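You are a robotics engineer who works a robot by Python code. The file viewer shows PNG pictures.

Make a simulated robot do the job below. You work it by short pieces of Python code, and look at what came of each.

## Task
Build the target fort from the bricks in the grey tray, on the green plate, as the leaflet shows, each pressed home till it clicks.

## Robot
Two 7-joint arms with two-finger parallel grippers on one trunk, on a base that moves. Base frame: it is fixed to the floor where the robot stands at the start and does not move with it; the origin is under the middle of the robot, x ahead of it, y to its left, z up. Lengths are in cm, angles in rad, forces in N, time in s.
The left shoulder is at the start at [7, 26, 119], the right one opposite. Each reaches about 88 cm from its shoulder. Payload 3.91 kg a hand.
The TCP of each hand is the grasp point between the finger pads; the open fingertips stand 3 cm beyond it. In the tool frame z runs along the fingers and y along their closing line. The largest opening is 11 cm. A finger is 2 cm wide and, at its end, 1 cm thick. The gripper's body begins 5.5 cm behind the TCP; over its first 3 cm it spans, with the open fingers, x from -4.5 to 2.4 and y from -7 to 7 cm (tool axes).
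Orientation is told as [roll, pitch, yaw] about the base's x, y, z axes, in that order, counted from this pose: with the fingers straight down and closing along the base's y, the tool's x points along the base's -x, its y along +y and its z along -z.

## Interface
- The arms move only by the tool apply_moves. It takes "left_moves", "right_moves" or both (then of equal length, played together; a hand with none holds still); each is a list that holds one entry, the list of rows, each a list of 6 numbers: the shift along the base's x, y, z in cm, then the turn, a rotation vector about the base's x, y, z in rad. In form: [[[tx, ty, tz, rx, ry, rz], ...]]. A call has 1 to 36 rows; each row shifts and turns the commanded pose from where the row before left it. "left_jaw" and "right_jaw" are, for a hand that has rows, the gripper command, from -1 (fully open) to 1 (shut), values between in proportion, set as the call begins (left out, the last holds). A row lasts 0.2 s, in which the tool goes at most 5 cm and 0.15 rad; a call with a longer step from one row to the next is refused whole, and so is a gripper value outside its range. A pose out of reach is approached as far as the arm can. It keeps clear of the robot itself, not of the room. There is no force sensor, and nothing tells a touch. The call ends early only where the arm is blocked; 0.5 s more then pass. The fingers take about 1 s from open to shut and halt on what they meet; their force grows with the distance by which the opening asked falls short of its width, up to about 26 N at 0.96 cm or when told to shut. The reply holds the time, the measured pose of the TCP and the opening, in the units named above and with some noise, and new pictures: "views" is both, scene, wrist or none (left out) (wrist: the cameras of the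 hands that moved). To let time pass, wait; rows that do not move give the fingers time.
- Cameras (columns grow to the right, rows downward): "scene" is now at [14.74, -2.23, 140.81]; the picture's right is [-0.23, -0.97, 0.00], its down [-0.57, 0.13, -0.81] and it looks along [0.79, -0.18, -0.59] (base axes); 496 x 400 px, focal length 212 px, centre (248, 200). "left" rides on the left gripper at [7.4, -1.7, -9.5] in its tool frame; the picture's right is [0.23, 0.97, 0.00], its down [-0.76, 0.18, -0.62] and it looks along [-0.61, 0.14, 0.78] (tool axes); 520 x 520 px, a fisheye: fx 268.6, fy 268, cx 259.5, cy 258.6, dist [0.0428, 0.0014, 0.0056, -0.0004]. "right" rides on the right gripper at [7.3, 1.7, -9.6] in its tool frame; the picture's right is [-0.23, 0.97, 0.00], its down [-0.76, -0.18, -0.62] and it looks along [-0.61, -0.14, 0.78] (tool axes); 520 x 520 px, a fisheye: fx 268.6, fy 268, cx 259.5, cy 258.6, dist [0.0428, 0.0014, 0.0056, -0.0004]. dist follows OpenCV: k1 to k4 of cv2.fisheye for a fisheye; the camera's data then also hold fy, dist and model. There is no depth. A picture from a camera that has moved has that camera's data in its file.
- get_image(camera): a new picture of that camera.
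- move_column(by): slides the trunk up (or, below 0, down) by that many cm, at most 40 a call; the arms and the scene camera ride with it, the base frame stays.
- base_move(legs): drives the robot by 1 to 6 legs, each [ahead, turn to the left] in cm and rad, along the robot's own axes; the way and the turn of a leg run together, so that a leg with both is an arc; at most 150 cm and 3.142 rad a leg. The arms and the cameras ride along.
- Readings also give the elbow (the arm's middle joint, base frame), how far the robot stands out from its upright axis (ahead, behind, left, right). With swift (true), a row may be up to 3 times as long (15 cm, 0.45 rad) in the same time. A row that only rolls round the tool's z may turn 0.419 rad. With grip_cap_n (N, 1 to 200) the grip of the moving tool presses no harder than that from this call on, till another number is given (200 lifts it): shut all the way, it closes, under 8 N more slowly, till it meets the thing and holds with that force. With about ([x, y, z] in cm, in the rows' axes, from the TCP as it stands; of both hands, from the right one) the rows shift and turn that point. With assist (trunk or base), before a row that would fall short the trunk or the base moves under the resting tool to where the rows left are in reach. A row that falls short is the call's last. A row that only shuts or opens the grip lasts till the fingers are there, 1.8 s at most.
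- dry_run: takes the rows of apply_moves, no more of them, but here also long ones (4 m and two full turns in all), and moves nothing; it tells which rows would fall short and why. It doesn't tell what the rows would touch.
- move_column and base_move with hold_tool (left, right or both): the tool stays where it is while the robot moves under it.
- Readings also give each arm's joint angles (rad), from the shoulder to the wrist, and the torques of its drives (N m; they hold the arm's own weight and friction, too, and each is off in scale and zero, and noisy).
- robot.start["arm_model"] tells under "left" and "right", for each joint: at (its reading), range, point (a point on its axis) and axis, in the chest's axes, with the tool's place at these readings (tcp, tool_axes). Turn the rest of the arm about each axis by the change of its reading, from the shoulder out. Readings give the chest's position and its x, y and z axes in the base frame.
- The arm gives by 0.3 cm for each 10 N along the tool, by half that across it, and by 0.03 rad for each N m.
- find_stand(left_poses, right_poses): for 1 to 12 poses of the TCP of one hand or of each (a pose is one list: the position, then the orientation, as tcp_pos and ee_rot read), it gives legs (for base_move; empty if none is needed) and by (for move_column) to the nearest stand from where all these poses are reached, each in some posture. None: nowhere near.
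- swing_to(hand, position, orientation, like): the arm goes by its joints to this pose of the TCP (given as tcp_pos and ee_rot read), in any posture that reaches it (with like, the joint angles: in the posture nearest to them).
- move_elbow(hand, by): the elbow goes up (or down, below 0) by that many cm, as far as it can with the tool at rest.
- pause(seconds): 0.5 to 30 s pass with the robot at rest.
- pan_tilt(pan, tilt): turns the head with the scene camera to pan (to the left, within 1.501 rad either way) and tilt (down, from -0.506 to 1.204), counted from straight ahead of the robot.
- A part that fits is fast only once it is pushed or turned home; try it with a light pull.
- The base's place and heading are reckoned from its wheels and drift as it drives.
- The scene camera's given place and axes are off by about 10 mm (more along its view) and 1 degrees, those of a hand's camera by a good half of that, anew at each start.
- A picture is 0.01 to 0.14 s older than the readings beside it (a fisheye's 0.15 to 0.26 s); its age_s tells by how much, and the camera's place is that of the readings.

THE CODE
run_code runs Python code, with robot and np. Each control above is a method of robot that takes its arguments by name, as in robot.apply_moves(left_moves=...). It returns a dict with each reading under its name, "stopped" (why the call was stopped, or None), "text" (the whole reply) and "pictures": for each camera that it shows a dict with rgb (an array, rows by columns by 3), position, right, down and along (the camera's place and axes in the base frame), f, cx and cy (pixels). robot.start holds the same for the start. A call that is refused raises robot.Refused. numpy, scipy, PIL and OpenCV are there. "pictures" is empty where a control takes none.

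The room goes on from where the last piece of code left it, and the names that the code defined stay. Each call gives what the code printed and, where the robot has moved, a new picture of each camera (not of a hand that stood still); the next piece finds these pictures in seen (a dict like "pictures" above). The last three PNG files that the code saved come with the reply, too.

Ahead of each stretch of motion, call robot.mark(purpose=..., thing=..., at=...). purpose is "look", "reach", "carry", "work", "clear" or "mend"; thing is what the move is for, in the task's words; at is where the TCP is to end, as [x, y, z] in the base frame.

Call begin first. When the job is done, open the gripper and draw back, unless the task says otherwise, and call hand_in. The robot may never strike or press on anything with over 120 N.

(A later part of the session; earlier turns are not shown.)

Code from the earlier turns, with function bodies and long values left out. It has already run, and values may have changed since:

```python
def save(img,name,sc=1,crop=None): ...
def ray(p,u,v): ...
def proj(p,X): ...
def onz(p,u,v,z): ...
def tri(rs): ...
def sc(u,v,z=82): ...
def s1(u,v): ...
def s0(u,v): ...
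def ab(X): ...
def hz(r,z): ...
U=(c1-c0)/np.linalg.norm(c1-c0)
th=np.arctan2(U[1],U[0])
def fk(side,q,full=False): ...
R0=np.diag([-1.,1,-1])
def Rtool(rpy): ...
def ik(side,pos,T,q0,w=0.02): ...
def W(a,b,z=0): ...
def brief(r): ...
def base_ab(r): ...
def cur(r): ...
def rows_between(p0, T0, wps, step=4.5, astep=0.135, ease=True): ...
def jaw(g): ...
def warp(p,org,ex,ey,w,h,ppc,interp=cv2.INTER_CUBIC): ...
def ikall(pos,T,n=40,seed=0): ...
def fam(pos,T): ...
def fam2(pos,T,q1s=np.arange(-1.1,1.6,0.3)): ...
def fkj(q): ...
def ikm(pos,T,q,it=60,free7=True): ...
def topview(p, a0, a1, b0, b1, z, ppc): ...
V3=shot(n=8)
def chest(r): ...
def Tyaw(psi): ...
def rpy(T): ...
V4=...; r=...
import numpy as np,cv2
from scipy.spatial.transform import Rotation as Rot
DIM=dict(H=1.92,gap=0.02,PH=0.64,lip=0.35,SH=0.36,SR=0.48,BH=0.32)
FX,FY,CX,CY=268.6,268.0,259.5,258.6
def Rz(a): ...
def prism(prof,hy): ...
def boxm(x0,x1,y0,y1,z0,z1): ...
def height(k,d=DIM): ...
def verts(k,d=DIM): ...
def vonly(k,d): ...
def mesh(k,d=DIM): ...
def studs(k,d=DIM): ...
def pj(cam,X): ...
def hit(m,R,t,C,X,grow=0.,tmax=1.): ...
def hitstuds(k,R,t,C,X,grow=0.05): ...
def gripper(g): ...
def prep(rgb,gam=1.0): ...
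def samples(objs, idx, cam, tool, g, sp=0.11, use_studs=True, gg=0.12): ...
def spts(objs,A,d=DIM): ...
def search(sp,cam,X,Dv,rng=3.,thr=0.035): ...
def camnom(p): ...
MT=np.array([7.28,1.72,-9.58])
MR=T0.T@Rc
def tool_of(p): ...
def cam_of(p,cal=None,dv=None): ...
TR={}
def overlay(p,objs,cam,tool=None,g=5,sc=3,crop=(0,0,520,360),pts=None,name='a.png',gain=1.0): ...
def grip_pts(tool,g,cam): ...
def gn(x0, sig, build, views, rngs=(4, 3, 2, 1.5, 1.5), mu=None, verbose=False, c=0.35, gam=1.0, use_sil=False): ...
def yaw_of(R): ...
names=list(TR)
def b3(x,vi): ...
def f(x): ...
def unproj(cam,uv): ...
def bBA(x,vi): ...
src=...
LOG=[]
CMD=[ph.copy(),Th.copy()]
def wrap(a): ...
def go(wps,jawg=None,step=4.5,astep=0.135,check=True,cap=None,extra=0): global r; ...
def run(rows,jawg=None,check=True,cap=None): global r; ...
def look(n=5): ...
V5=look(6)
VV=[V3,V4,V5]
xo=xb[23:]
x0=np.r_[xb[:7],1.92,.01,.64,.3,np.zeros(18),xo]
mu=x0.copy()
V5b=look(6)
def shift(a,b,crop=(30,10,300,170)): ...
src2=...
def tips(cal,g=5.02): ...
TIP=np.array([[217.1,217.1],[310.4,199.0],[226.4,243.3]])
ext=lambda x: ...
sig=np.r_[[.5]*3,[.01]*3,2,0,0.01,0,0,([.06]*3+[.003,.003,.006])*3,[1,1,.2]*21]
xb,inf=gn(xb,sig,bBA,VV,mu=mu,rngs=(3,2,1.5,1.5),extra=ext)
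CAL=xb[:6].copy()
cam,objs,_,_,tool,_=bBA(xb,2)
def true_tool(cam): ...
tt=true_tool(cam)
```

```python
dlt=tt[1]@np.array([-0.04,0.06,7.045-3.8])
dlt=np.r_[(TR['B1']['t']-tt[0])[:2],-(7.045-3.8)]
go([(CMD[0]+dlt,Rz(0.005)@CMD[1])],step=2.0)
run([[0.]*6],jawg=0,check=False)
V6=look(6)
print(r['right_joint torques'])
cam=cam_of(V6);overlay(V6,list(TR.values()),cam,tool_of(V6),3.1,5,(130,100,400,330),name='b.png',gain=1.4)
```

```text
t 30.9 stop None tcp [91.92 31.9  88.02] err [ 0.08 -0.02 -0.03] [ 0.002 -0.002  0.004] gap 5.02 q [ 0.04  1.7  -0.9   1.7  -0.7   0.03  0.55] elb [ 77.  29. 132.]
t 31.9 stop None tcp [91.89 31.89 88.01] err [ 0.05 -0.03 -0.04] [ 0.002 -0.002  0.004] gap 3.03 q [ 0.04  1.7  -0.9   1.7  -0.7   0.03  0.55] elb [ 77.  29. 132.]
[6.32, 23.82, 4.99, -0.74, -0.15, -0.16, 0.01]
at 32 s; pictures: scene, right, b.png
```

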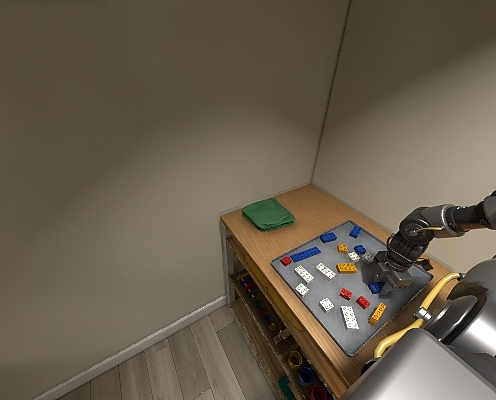

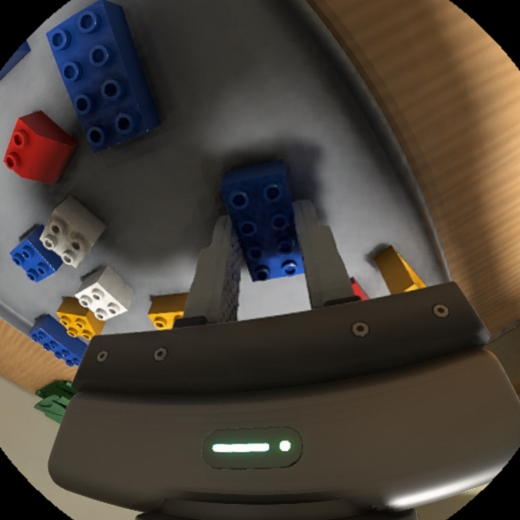

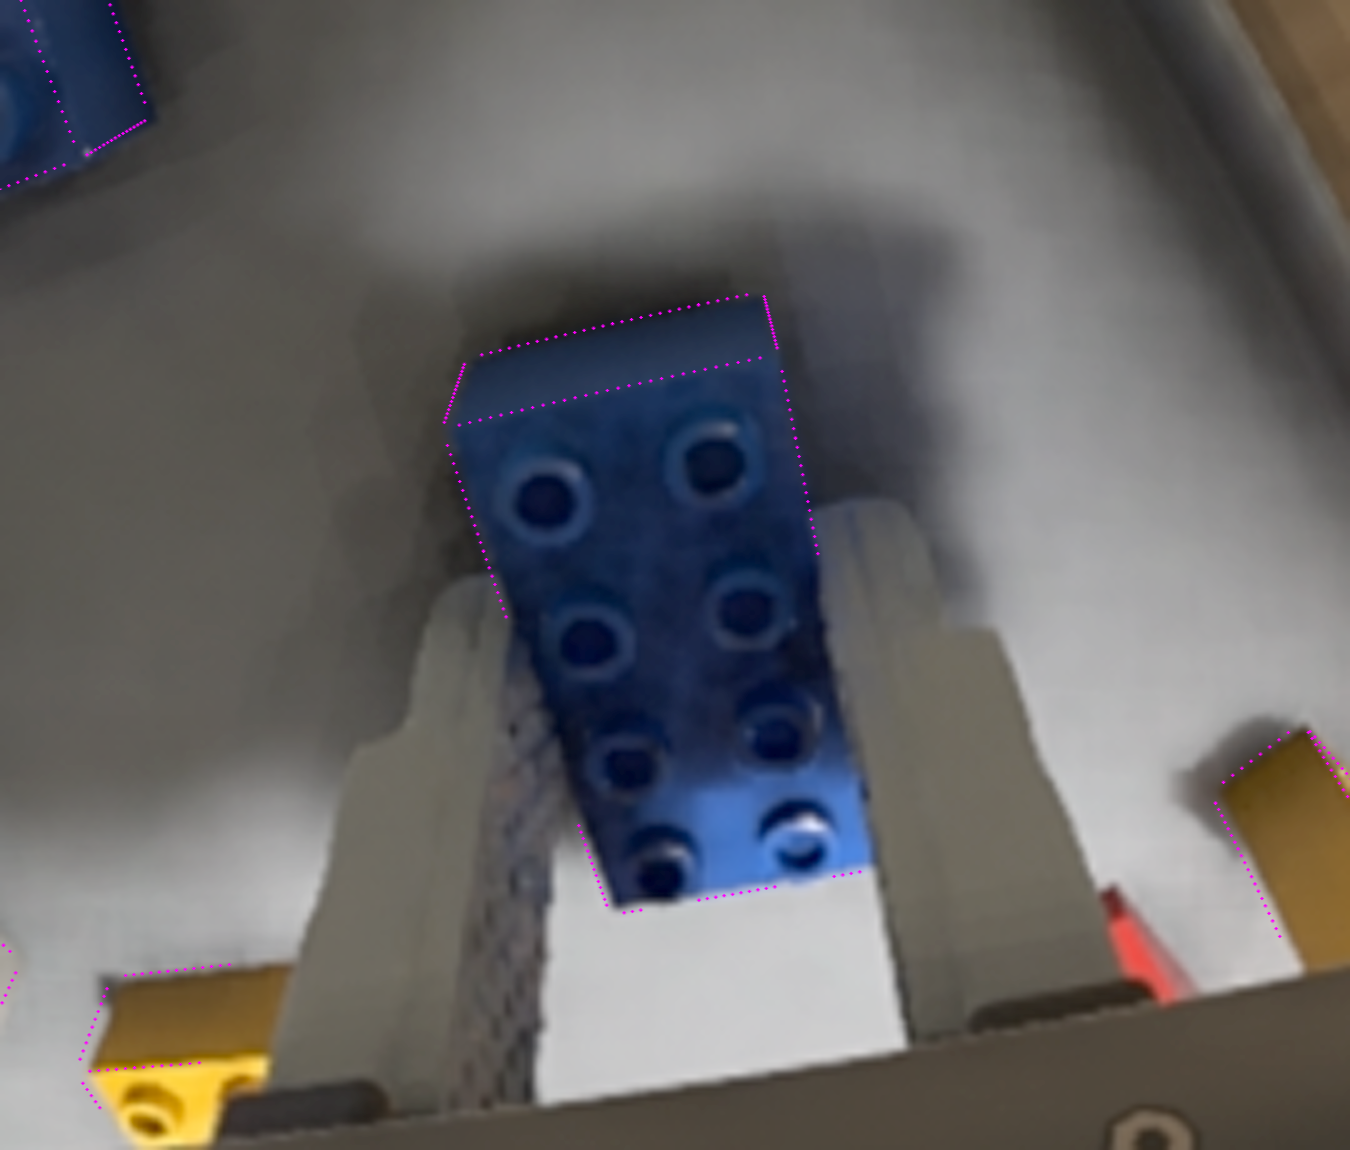

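```python
from math import comb
def curve(ctrl,T1,rot=(0.0,1.0),dpsi=None,vmax=4.6,wmax=0.14,settle=1,nmin=2):
    # Bezier from the commanded pose through control points; eased; turn spread over a part of the way
    Pc=np.array([CMD[0]]+list(ctrl),float);n=len(Pc)-1
    u=np.linspace(0,1,400);B=sum(comb(n,k)*(u**k*(1-u)**(n-k))[:,None]*Pc[k] for k in range(n+1))
    sl=np.r_[0,np.cumsum(np.linalg.norm(np.diff(B,axis=0),axis=1))];Ltot=max(sl[-1],1e-9)
    T0=CMD[1]
    if dpsi is None: dpsi=wrap(yaw_of(T1)-yaw_of(T0))
    rv=Rot.from_matrix(T1@(Rz(dpsi)@T0).T).as_rotvec()
    fr=np.clip((sl/Ltot-rot[0])/(rot[1]-rot[0]),0,1) if Ltot>1e-6 else u
    cost=np.r_[0,np.cumsum(np.maximum(np.diff(sl)/vmax,np.diff(fr)*(abs(dpsi)+np.linalg.norm(rv))/wmax))]+1e-9*u
    m=max(nmin,int(np.ceil(cost[-1]+(1.0 if cost[-1]>1.5 else 0))))
    wts=np.ones(m)
    if m>=3: wts[0]=wts[-1]=0.5
    cs=np.r_[0,np.cumsum(wts)]/wts.sum()*cost[-1]
    rows=[];pp,TT=CMD[0],T0
    for c in cs[1:]:
        p=np.array([np.interp(c,cost,B[:,i]) for i in range(3)]);f=np.interp(c,cost,fr)
        T=Rot.from_rotvec(rv*f).as_matrix()@Rz(dpsi*f)@T0
        rows.append([float(v) for v in np.r_[p-pp,Rot.from_matrix(T@TT.T).as_rotvec()]]);pp,TT=p,T
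    return rows+[[0.]*6]*settle
def basepose(r): x,y,h=r['robot x, y, heading'];return np.array([x,y,0.]),h
def drive(legs):
    global r
    b0,h0=basepose(r);r=robot.base_move(legs=legs);b1,h1=basepose(r)
    Rd=Rz(h1-h0);CMD[0]=b1+Rd@(CMD[0]-b0);CMD[1]=Rd@CMD[1];p,T=cur(r)
    print('drive t',r['t'],r['stopped'],'base',base_ab(r).round(3),'tcp',ab(p).round(2),'err',(p-CMD[0]).round(2),Rot.from_matrix(T@CMD[1].T).as_rotvec().round(3))
HELD=TR.pop('B1');names=list(TR)
dist=60.5
tgt=W(15.8,43.6,95)
robot.mark(purpose="carry",thing="blue 2x4 brick",at=[float(x) for x in W(15.8,43.6,88.3)])
pc=tgt+dist*U
run(curve([CMD[0]+[0,0,8],pc],Tyaw(-0.04),rot=(0.12,1),settle=0))
drive([[-dist,0]])
V7=look(6);save(V7['rgb'],'a.png',3,(0,0,520,360))
```

```text
t 34.3 stop None tcp [76.44 43.65 94.85] err [ 0.14  0.04 -0.15] [0.    0.001 0.006] gap 3.03 q [ 0.3   1.93 -1.6   1.49 -0.3   0.42  1.47] elb [ 72.  28. 140.]
drive t 37.6 None base [  7.353 -34.403   0.006] tcp [16.4  43.76 95.18] err [0.04 0.11 0.18] [ 0.001 -0.    -0.001]
at 38 s; pictures: scene, right, left, a.png
```

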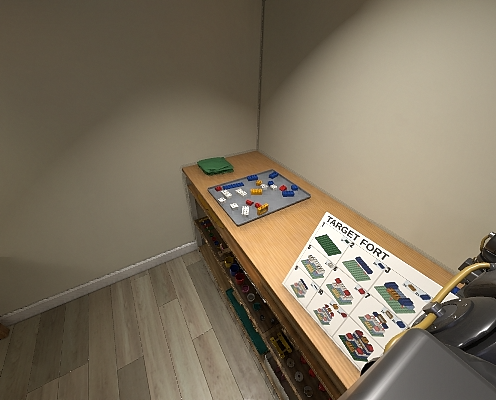

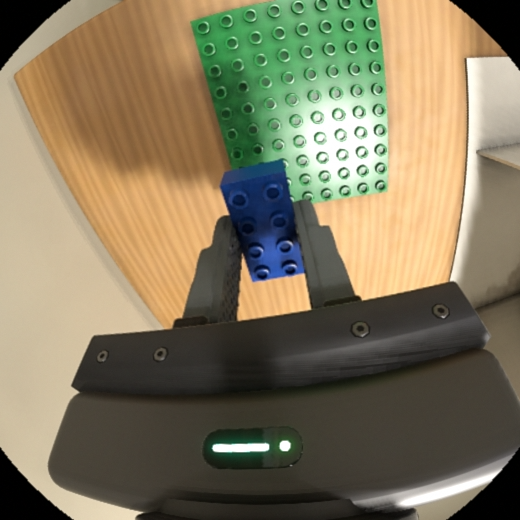

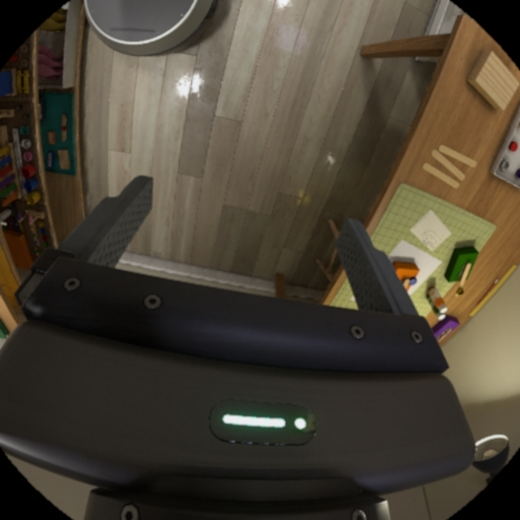

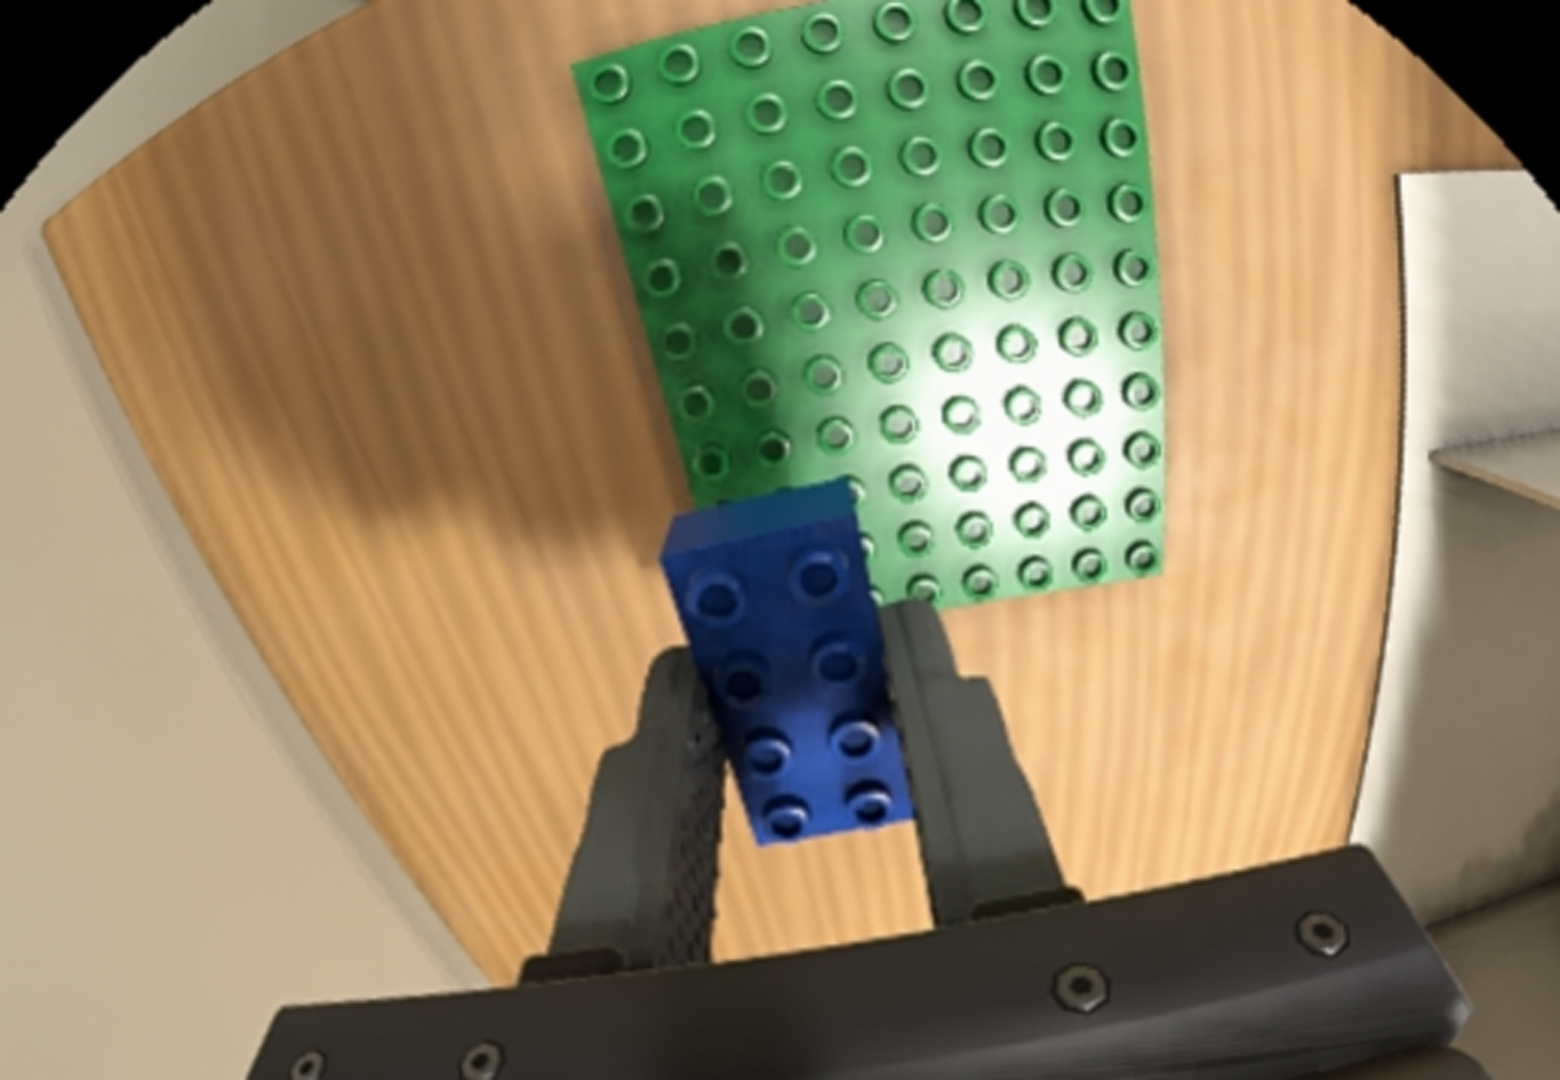

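```python
# plate corners by hand for the first guess
cs=[hz(unproj(cam_of(V7),((u+.5)/3-.5,(v+.5)/3-.5)),84.3) for u,v in [(571,65),(1162,573)]]
print([ab(c) for c in cs],np.linalg.norm(cs[0]-cs[1]),np.hypot(16,12.8))
ctr=(cs[0]+cs[1])/2;dv=cs[0]-cs[1];pyaw=np.arctan2(dv[1],dv[0])-np.arctan2(12.8,16);print(ab(ctr),wrap(pyaw-th-np.pi))
PL=np.r_[ctr,pyaw]   # plate top centre and yaw in the odometry frame
def held_obj(k,h,tool,rot=0):
    # h: bottom centre in tool frame (3) + small rotation (3); rot: quarter turns of the piece about its z
    Rt=Rot.from_rotvec(h[3:]).as_matrix()@R0@Rz(rot*np.pi/2)
    return dict(k=k,t=tool[0]+tool[1]@h[:3],R=tool[1]@Rt)
def bP(x,vi):
    d=dict(DIM);d['BH']=x[10]
    cam=cam_of(V7,dv=x[4:10]);tool=true_tool(cam)
    objs=[dict(k='base',t=x[:3]-[0,0,x[10]],R=Rz(x[3])),held_obj('2x4',x[11:17],tool)]
    return cam,objs,[0,1],d,tool,3.1
x0=np.r_[PL,np.zeros(6),.32,0,0,3.85,0,0,0]
xp,inf=gn(x0,[1,1,.5,.1,0,0,0,.005,.005,0,0,.3,.2,.2,.02,.03,.02],bP,[V7],rngs=(5,4,3,2,1.5,1.5),verbose=True)
print(ab(xp[:3]),wrap(xp[3]-th-np.pi),xp[4:],inf['sd'],sep='\n')
def ringpts(o,rad,hh,n=16):
    S=studs(o['k']);a=np.arange(n)*2*np.pi/n
    P=(S[:,None]+np.c_[rad*np.cos(a),rad*np.sin(a),np.full(n,hh)][None]).reshape(-1,3);return P@o['R'].T+o['t']
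cam,objs,_,_,tool,_=bP(xp,0)
overlay(V7,objs,cam,tool,3.1,6,(180,0,400,215),name='a.png',pts=pj(cam,ringpts(objs[0],.48,.4,10)))
overlay(V7,objs,cam,tool,3.1,10,(205,145,325,295),name='b.png',pts=pj(cam,ringpts(objs[1],.48,.4)),gain=1.5)
```

```text
[array([ 3.7481, 45.3424, 84.3   ]), array([20.4088, 33.4048, 84.3   ])] 20.49603208187931 20.489997559785117
[12.0784 39.3736 84.3   ] -0.0530151474444045
5 434 med 0.159 inl 0.82
4 431 med 0.153 inl 0.87
3 432 med 0.15 inl 0.87
2 430 med 0.146 inl 0.88
1.5 422 med 0.141 inl 0.9
1.5 419 med 0.139 inl 0.9
[12.0666 39.4175 84.4665]
-0.05516415395842866
[ 0.      0.      0.      0.0001 -0.0005  0.      0.32   -0.0113 -0.0073  3.8509 -0.002   0.0052  0.0012]
[0.0435 0.0593 0.0348 0.0014 0.     0.     0.     0.0044 0.0035 0.     0.     0.0226 0.021  0.0363 0.011  0.0069 0.0038]
at 38 s; pictures: a.png, b.png
```

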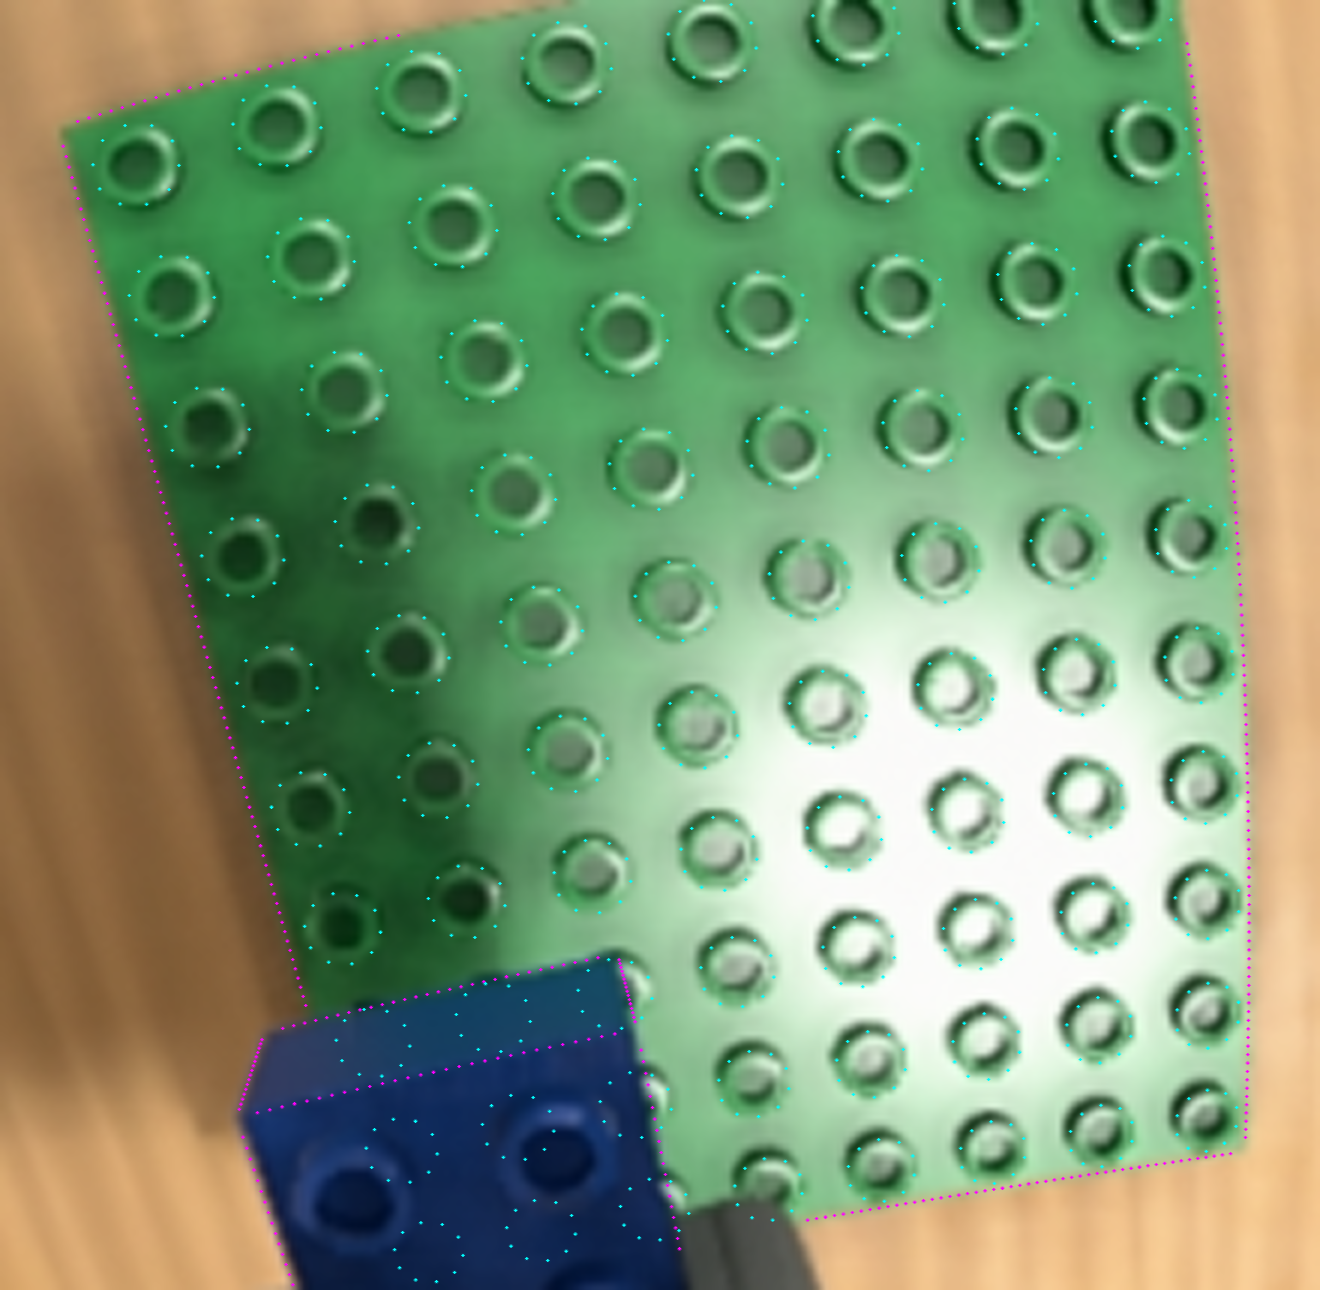

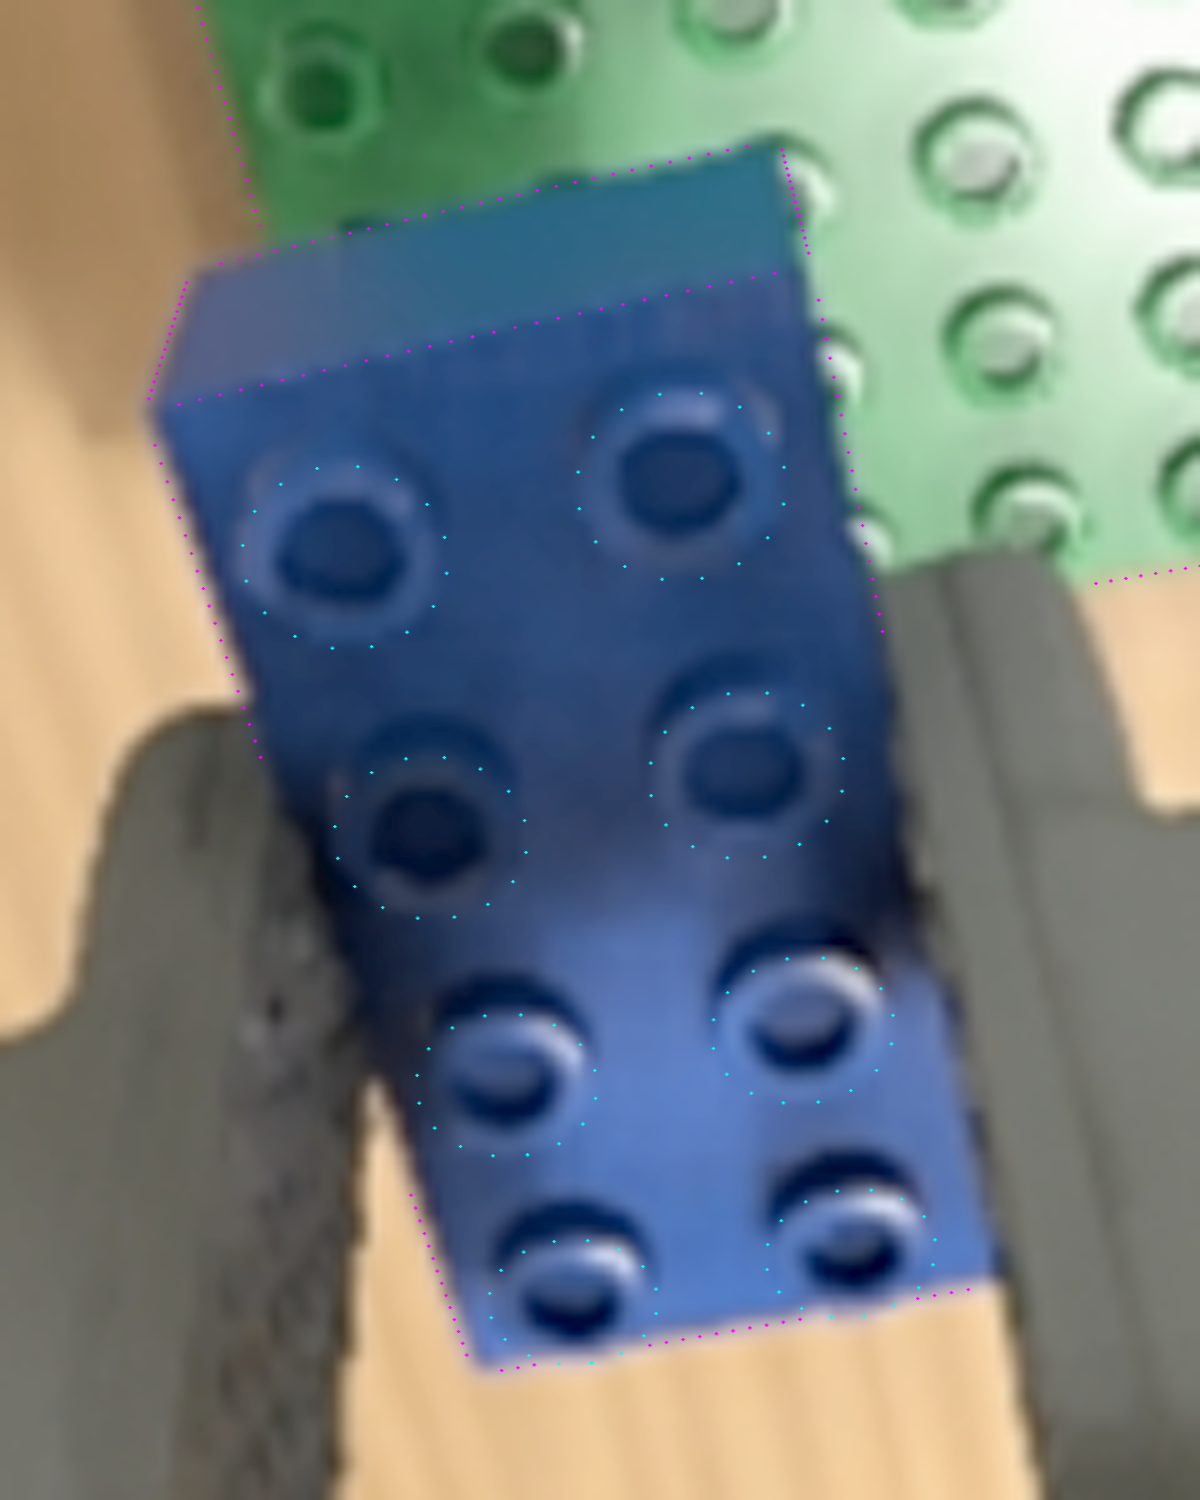

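```python
src3=r'''
DIM.update(SH=0.39,SR=0.47,RI=0.30)
_samples0=samples;_spts0=spts
RINGS=True
def spts(objs,A,d=DIM):
    X=np.zeros((len(A),3));Dv=np.zeros((len(A),3));e=A[:,1]>=0
    if e.any(): X[e],Dv[e]=_spts0(objs,A[e],d)
    for i in np.unique(A[~e,0]).astype(int):
        w=(A[:,0]==i)&~e;o=objs[i];S=studs(o['k'],d)[A[w,2].astype(int)];a=A[w,3];c,s_=np.cos(a),np.sin(a)
        X[w]=(S+np.c_[d['RI']*c,d['RI']*s_,np.full(len(a),d['SH'])])@o['R'].T+o['t'];Dv[w]=np.c_[-s_,c,0*c]@o['R'].T
    return X,Dv
def samples(objs,idx,cam,tool,g,**kw):
    A=_samples0(objs,idx,cam,tool,g,**kw)
    if not RINGS: return A
    C=cam[0];out=[];n=8
    for i in idx:
        S=studs(objs[i]['k']);k=np.repeat(np.arange(len(S)),n);a=np.tile((np.arange(n)+.5)*2*np.pi/n,len(S))
        out.append(np.c_[np.full(len(k),i),np.full(len(k),-1),k,a,np.zeros(len(k))])
    B=np.vstack(out);X,_=spts(objs,B);uv=pj(cam,X);L=np.linalg.norm(X-C,axis=1)
    ok=(np.hypot(uv[:,0]-CX,uv[:,1]-CY)<300)&(uv.min(1)>5)&(uv.max(1)<514)&(L<24)&((C-X)[:,2]/L>0.6)
    for j,o in enumerate(objs): ok&=(B[:,0]==j)|~hit(mesh(o['k']),o['R'],o['t'],C,X,0.1,1.)
    if tool is not None:
        for m in gripper(g): ok&=~hit(m,tool[1],tool[0],C,X,0.15)
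    key=B[:,0]*1000+B[:,2];bad=np.unique(key[~ok]);ok&=~np.isin(key,bad)
    return np.vstack([A,B[ok]])
'''
src2=src2.replace("            if use_sil: A=A[A[:,4]>0]\n","            if rng>1.6: A=A[A[:,1]>=0]\n").replace("k=w>0;M.append","w=np.where(A[:,1]<0,0.35*w,w);k=w>0;M.append")
open('vis.py','w').write(src+src2+src3);exec(src+src2+src3)
def bP2(x,vi):
    cam,objs,idx,d,tool,g=bP(x,vi);d['SH']=x[17];d['RI']=x[18];return cam,objs,idx,d,tool,g
xq,inf=gn(np.r_[xp,.39,.3],[1,1,.5,.1,0,0,0,.005,.005,0,0,.3,.2,.2,.005,.005,.02,.1,.05],bP2,[V7],rngs=(1.5,1.5,1.2,1.2),verbose=True,mu=np.r_[x0,.39,.3])
print(ab(xq[:3]),wrap(xq[3]-th-np.pi),xq[4:],inf['sd'],sep='\n')
A=inf['M'][0][0];print('ring med',np.median(np.abs(inf['r'][A[:,1]<0])),'edge med',np.median(np.abs(inf['r'][A[:,1]>=0])))
```

```text
1.5 988 med 0.18 inl 0.84
1.5 988 med 0.189 inl 0.85
1.2 973 med 0.177 inl 0.86
1.2 972 med 0.177 inl 0.86
[12.0444 39.4107 84.4717]
-0.055012041439924886
[ 0.      0.      0.     -0.0003  0.0005  0.      0.32   -0.0215 -0.0117  3.8636 -0.0004  0.0008  0.0002  0.3995  0.3088]
[0.0359 0.0394 0.0305 0.0011 0.     0.     0.     0.0032 0.0031 0.     0.     0.0184 0.0129 0.0323 0.0046 0.004  0.0035 0.0278 0.0063]
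ring med 0.2098700141320225 edge med 0.13730287008628164
at 38 s; pictures: none, as the robot has not moved
```

```python
DIM.update(SH=0.40,RI=0.31,BH=0.4)
Hb=1.92
def tg(k,ic,jc,z,yw=0): return dict(k=k,t=np.array([(ic-4.5)*1.6,(jc-3.5)*1.6,z]),yaw=np.radians(yw))
TG={'backL':tg('2x4',2.5,6.5,0),'backR':tg('2x4',6.5,6.5,0),'sideL':tg('2x4',1.5,3.5,0,90),'gate':tg('2x4',4.5,1.5,0),'sideR':tg('2x4',7.5,3.5,0,90),
'WL':tg('2x4',1.5,5.5,Hb,90),'WM':tg('2x4',4.5,6.5,Hb),'WR':tg('2x4',7.5,5.5,Hb,90),'wL':tg('2x2',1.5,2.5,Hb),'wR':tg('2x2',7.5,2.5,Hb),
'rL':tg('slope',1.5,2.5,2*Hb,-90),'rR':tg('slope',7.5,2.5,2*Hb,-90),'win':tg('win',4.5,7,2*Hb),'bL':tg('2x2',1.5,6.5,2*Hb),'bR':tg('2x2',7.5,6.5,2*Hb),
'w2L':tg('2x2',1.5,6.5,3*Hb),'w2R':tg('2x2',7.5,6.5,3*Hb),'roof':tg('2x8',4.5,6.5,4*Hb),'top':tg('2x2',4.5,6.5,4*Hb+.64),'r2L':tg('slope',1.5,6.5,4*Hb+.64,180),'r2R':tg('slope',7.5,6.5,4*Hb+.64,0)}
BUILT=[]
def fort(pl,names_=None):
    Rp=Rz(pl[3]);objs=[dict(k='base',t=pl[:3]-[0,0,DIM['BH']],R=Rp)]
    for n in (BUILT if names_ is None else names_):
        o=TG[n];objs.append(dict(k=o['k'],t=pl[:3]+Rp@o['t'],R=Rz(pl[3]+o['yaw'])))
    return objs
HD=dict(k='2x4',rot=0,h=np.array([-.02,-.01,3.86,0,0,0]))
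def locate(v,rngs=(3,2,1.5,1.5,1.2),held=True,sxy=.5,hs=(.15,.05,.08,.004,.004,.006),show=False,quiet=False):
    global PL
    def b(x,vi):
        cam=cam_of(v,dv=np.r_[0,0,0,x[4:6],0]);tool=true_tool(cam);objs=fort(x[:4])
        if held: objs.append(held_obj(HD['k'],x[6:12],tool,HD['rot']))
        return cam,objs,range(len(objs)),DIM,tool,v['g']+0.1
    x0=np.r_[PL,0,0,HD['h']];mu=x0.copy()
    if 'h0' in HD: mu[6:]=HD['h0']
    x,inf=gn(x0,np.r_[sxy,sxy,.2,.05,.005,.005,np.array(hs)*held],b,[v],rngs=rngs,mu=mu)
    cam,objs,_,_,tool,g=b(x,0);PL=x[:4].copy()
    if held: HD['h']=x[6:12].copy()
    v.update(tool=tool,PL=PL.copy(),cam=cam,objs=objs,inf=inf)
    if not quiet: print('locate: plate',ab(PL[:3]).round(3),round(wrap(PL[3]-th-np.pi),4),'tilt',x[4:6].round(4),'held',x[6:].round(3) if held else '','n',inf['n'],'med %.2f inl %.2f'%(inf['med'],inf['inl']))
    if show: overlay(v,objs,cam,tool,g,4,(100,30,440,330),name='o.png',gain=1.4)
    return v
def offset(v,name):
    # held piece relative to its target, in plate axes
    o=held_obj(HD['k'],HD['h'],v['tool'],HD['rot']);t=TG[name];pl=v['PL']
    d=Rz(pl[3]).T@(o['t']-pl[:3])-t['t'];per={'2x2':np.pi/2,'slope':2*np.pi}.get(t['k'],np.pi)
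    dy=(yaw_of(o['R'])-pl[3]-t['yaw']+per/2)%per-per/2
    return d,dy,(Rz(pl[3]).T@o['R'][:,2])[:2]
def aim(v,name,off):
    # commanded pose that brings the held piece to target+off (plate axes)
    d,dy,_=offset(v,name);o=held_obj(HD['k'],HD['h'],v['tool'],HD['rot'])
    arm=o['t']-v['tool'][0]
    return v['cmd'][0]+Rz(v['PL'][3])@(np.array(off)-d)+(arm-Rz(-dy)@arm),Rz(-dy)@v['cmd'][1]
PL=xq[:4].copy();HD['h0']=np.array([-.02,0,3.86,0,0,0])
locate(V7);print(offset(V7,'backL'))
p,T=aim(V7,'backL',[0,0,0.9])
run(curve([p+[0,0,2],p],T,vmax=3))
V8=locate(look(),show=True);print(offset(V8,'backL'))
```

```text
locate: plate [12.043 39.412 84.472] -0.055 tilt [-0.0005  0.0005] held [-0.021 -0.011  3.863 -0.     0.001  0.   ] n 975 med 0.18 inl 0.86
(array([-1.4268, -0.8212,  6.7846]), np.float64(0.016589663642283092), array([0.0017, 0.0018]))
t 39.8 stop None tcp [15.02 44.55 89.09] err [ 0.15  0.12 -0.03] [0.001 0.002 0.004] gap 3.03 q [ 0.34  1.79 -1.76  1.36 -0.18  0.42  1.52] elb [ 13.  29. 135.]
locate: plate [11.877 39.55  84.527] -0.0553 tilt [-0.0009  0.0013] held [-0.04  -0.017  3.885 -0.001 -0.001 -0.   ] n 610 med 0.14 inl 0.82
(array([-0.3259,  0.0419,  0.8075]), np.float64(0.002714940971275226), array([-0.0031,  0.0032]))
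at 40 s; pictures: scene, right, o.png
```

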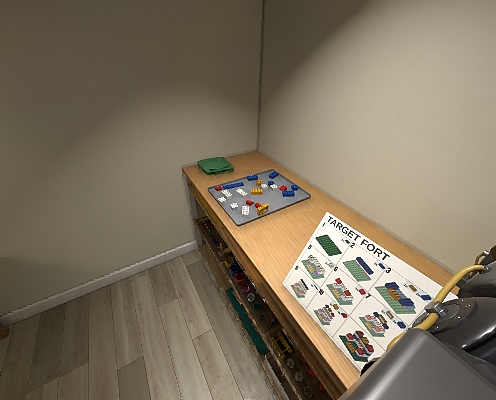

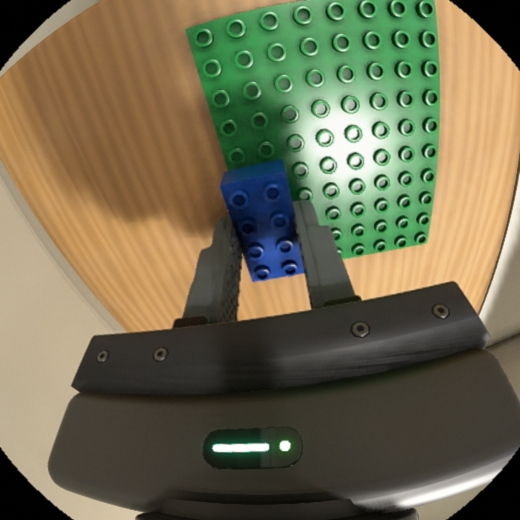

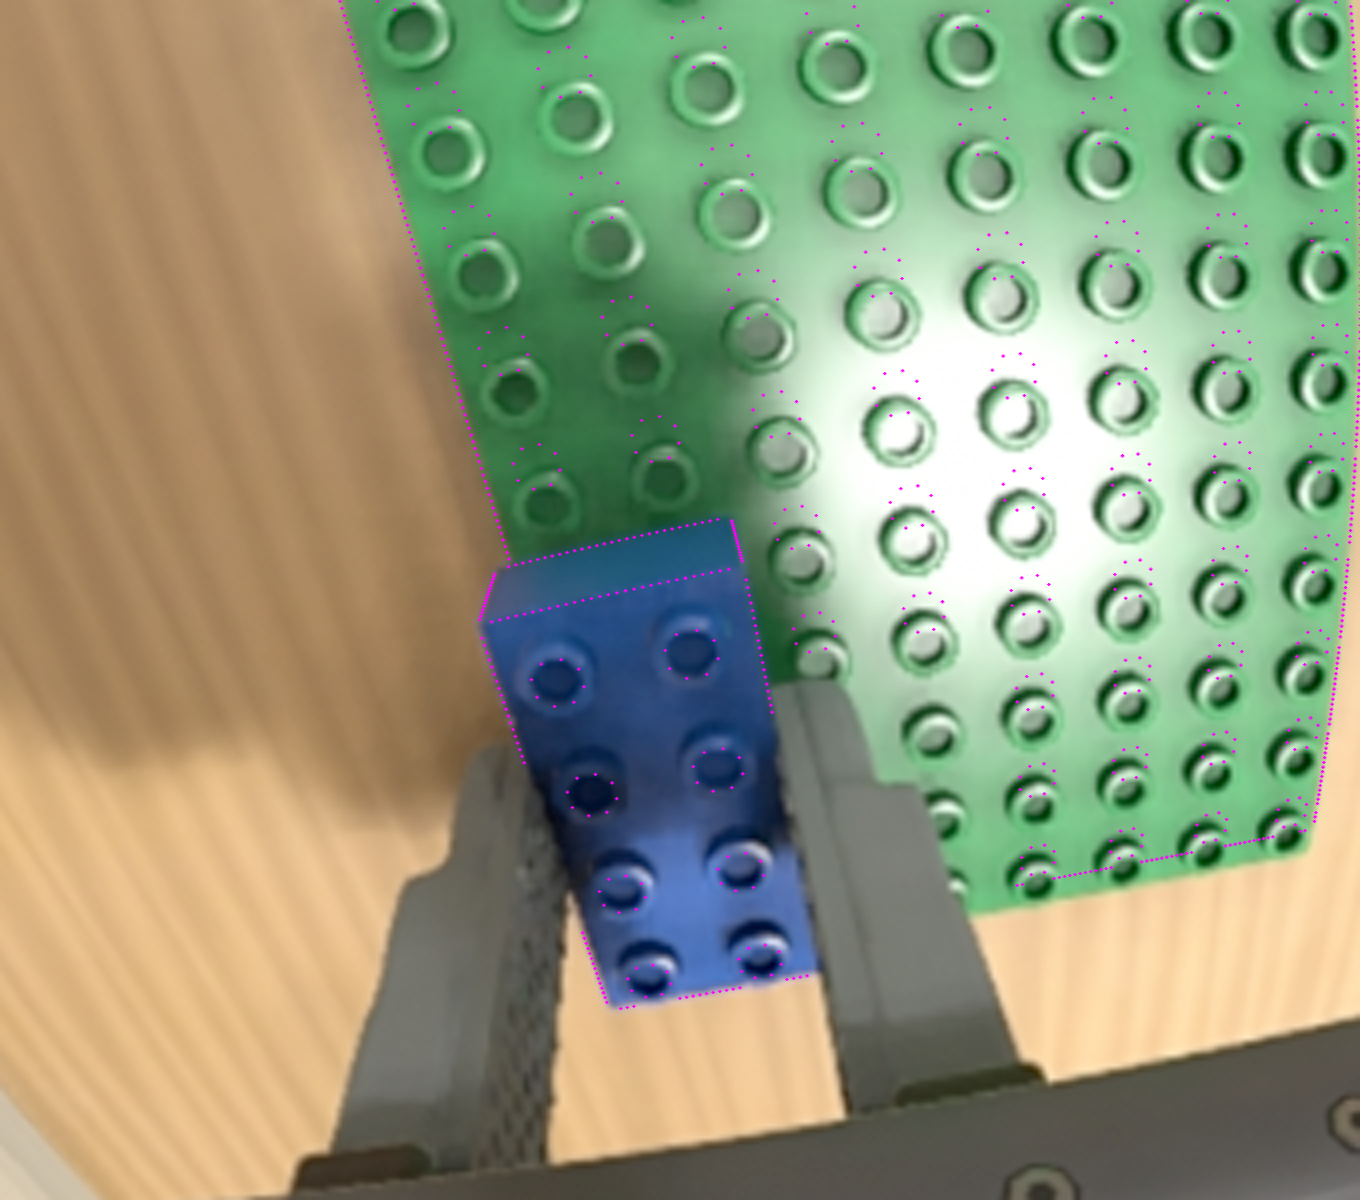

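```python
def coarse(v,objs,idx,piv,rad=1.5,st=0.1,yws=(-.015,0,.015),cam=None):
    cam=cam_of(v) if cam is None else cam;tool=true_tool(cam)
    A=_samples0(objs,idx,cam,tool,v['g']+.1,gg=0.3)
    if len(A)>500: A=A[np.linspace(0,len(A)-1,500).astype(int)]
    X,Dv=spts(objs,A);uv=pj(cam,X);t=pj(cam,X+.02*Dv)-uv;t/=np.linalg.norm(t,axis=1)[:,None];n=np.c_[-t[:,1],t[:,0]]
    f=cv2.GaussianBlur(v['rgb'].astype(np.float32)/255,(0,0),1.0);gx=cv2.Sobel(f,-1,1,0)/8;gy=cv2.Sobel(f,-1,0,1)/8
    g=np.arange(-rad,rad+1e-6,st);D=np.array([[a,b,0] for a in g for b in g]);res=[]
    for yw in yws:
        Y=(X-piv)@Rz(yw).T+piv;u=np.clip(pj(cam,(Y[None]+D[:,None]).reshape(-1,3)).round().astype(int),0,519).reshape(len(D),-1,2)
        a=gx[u[...,1],u[...,0]];b=gy[u[...,1],u[...,0]]
        gn_=np.linalg.norm(a*n[None,:,0:1]+b*n[None,:,1:2],axis=2);gt=np.linalg.norm(a*t[None,:,0:1]+b*t[None,:,1:2],axis=2)
        res.append(np.tanh(np.maximum(gn_-1.5*gt,0)/0.035).mean(1))
    res=np.array(res);i,j=np.unravel_index(res.argmax(),res.shape);far=np.linalg.norm(D-D[j],axis=1)>0.45
    return D[j],yws[i],res[i,j],res[:,far].max() if far.any() else 0
def relocate(v,rad=1.5,yws=(-.015,0,.015),held=True,**kw):
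    global PL
    objs=fort(PL);n=len(objs)
    if held: objs.append(held_obj(HD['k'],HD['h'],true_tool(cam_of(v)),HD['rot']))
    d,yw,s1_,s2_=coarse(v,objs,range(n),PL[:3],rad,yws=yws)
    print('coarse',d[:2].round(2),yw,'score %.2f next %.2f'%(s1_,s2_));PL=PL+np.r_[d,yw]
    return locate(v,held=held,**kw)
PL=V7['PL'].copy()
relocate(V8,show=True);print(offset(V8,'backL'))
```

```text
coarse [0.4 0.1] 0 score 0.97 next 0.80
locate: plate [12.466 39.578 84.52 ] -0.0545 tilt [-0.0001  0.0004] held [-0.04  -0.017  3.885 -0.001 -0.001 -0.   ] n 928 med 0.14 inl 0.90
(array([0.2627, 0.049 , 0.8146]), np.float64(0.0018998033766974842), array([-0.0019,  0.0034]))
at 40 s; pictures: o.png
```

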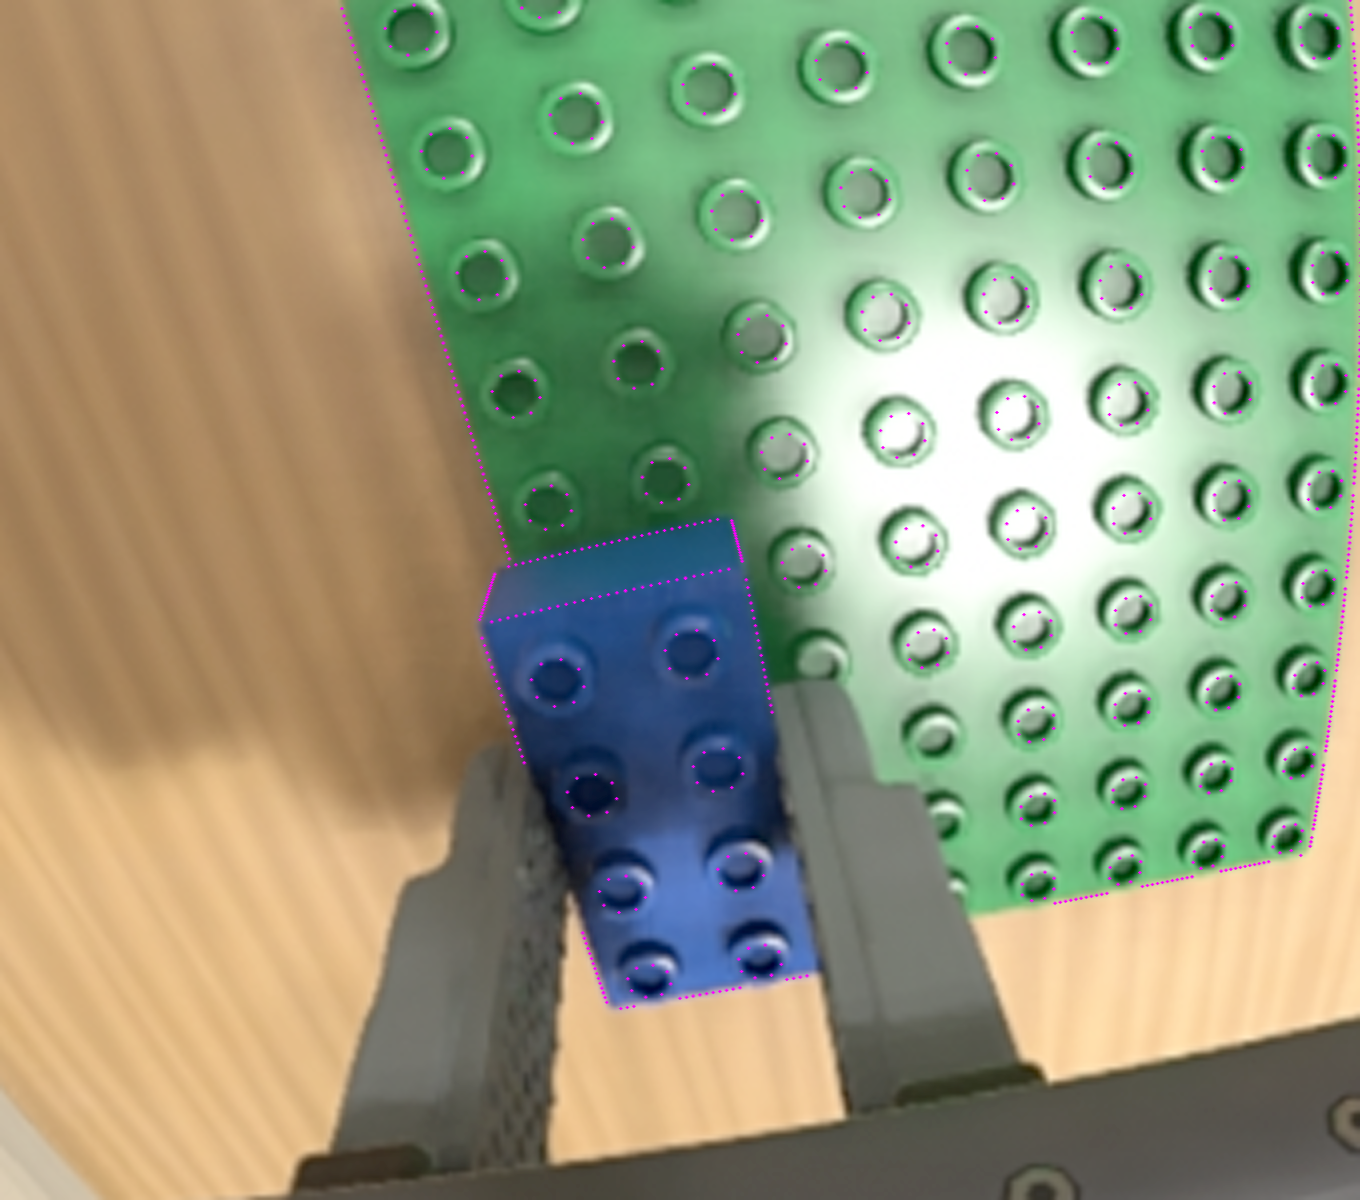

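```python
def state(v,name):
    d,dy,tl=offset(v,name);print('  offset',d.round(3),'yaw %.4f'%dy,'tilt',tl.round(4),'| cmd-true z %.2f'%(v['cmd'][0][2]-v['tool'][0][2]),'torq',v['r']['right_joint torques']);return d,dy
p,T=aim(V8,'backL',[0,0,0.55])
run(curve([p],T,nmin=1))
v=locate(look());state(v,'backL')
```

```text
t 40.4 stop None tcp [15.25 44.6  88.93] err [0.16 0.04 0.08] [0.001 0.004 0.002] gap 3.03 q [ 0.34  1.79 -1.76  1.36 -0.18  0.41  1.52] elb [ 13.  29. 135.]
locate: plate [12.598 39.588 84.231] -0.0518 tilt [ 0.0004 -0.0001] held [-0.04  -0.017  3.884 -0.    -0.001  0.   ] n 923 med 0.16 inl 0.91
  offset [0.151 0.01  0.616] yaw 0.0011 tilt [-0.0025  0.0033] | cmd-true z 0.12 torq [0.87, 25.52, 0.89, -3.25, -0.04, -0.17, 0.03]
at 40 s; pictures: scene
```

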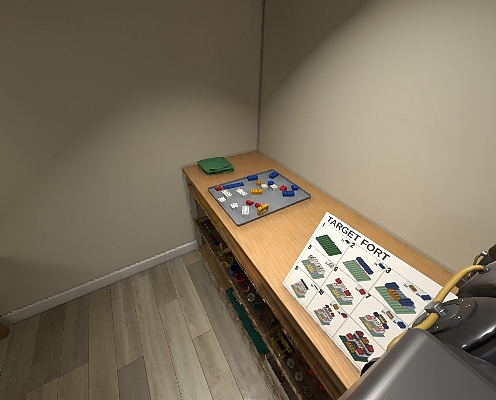

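```python
def wait(t=0.5):
    global r
    r=robot.pause(seconds=t);p,T=cur(r);print('t',r['t'],'tcp',ab(p).round(2),'err',(p-CMD[0]).round(2))
wait()
v=locate(look());state(v,'backL')
for q in LOG[-5:]: print((tool_of(q)[0]-q['read'][0]).round(3),(tool_of(q)[0]-q['cmd'][0]).round(3),Rot.from_matrix(tool_of(q)[1]@q['cmd'][1].T).as_rotvec().round(4))
```

```text
t 40.9 tcp [15.25 44.57 88.94] err [0.15 0.06 0.09]
locate: plate [12.58  39.617 84.32 ] -0.0519 tilt [-0.0002 -0.0005] held [-0.039 -0.017  3.884 -0.    -0.001 -0.   ] n 915 med 0.14 inl 0.90
  offset [ 0.136 -0.05   0.539] yaw 0.0017 tilt [-0.0021  0.0028] | cmd-true z 0.11 torq [0.54, 25.93, 1.27, -3.25, -0.16, -0.1, 0.03]
[ 0.068  0.165 -0.117] [ 0.118  0.132 -0.162] [ 0.0028 -0.0034  0.0048]
[-0.062  0.113 -0.061] [-0.024  0.224  0.119] [ 0.0029 -0.0016 -0.0013]
[0.077 0.035 0.13 ] [0.222 0.157 0.104] [0.0012 0.0033 0.0008]
[ 0.062  0.113 -0.199] [ 0.223  0.152 -0.12 ] [0.0004 0.0043 0.005 ]
[ 0.053  0.117 -0.197] [ 0.204  0.176 -0.108] [0.0007 0.0042 0.0051]
at 41 s; pictures: scene
```

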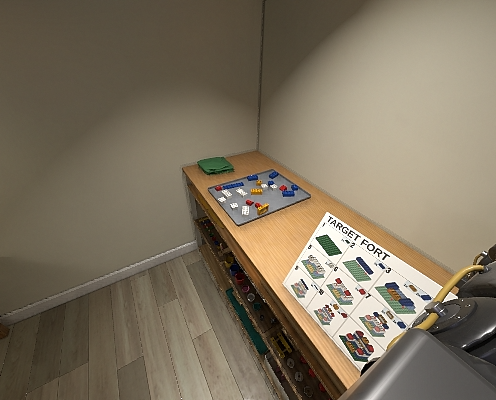

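```python
p,T=aim(v,'backL',[0,0,0.48])
rows=curve([p],T,nmin=1,settle=0)+[[0,0,-.26,0,0,0]]*3+[[0.]*6]*2
robot.mark(purpose="work",thing="blue 2x4 brick",at=[float(x) for x in p-[0,0,.48]])
run(rows)
v=locate(look(),show=True);state(v,'backL')
```

```text
t 42.2 stop None tcp [15.43 44.59 88.58] err [0.16 0.12 0.57] [-0.001 -0.001 -0.006] gap 3.03 q [ 0.35  1.77 -1.76  1.35 -0.18  0.41  1.53] elb [ 13.  29. 134.]
locate: plate [12.508 39.496 84.454] -0.0583 tilt [-0.0029  0.001 ] held [-0.034 -0.015  3.879 -0.001 -0.001 -0.   ] n 899 med 0.15 inl 0.91
  offset [-0.044  0.033  0.24 ] yaw -0.0014 tilt [ 0.0005 -0.0001] | cmd-true z -0.56 torq [0.67, 20.39, 0.77, -1.64, -0.24, -0.15, 0.01]
at 42 s; pictures: scene, right, o.png
```

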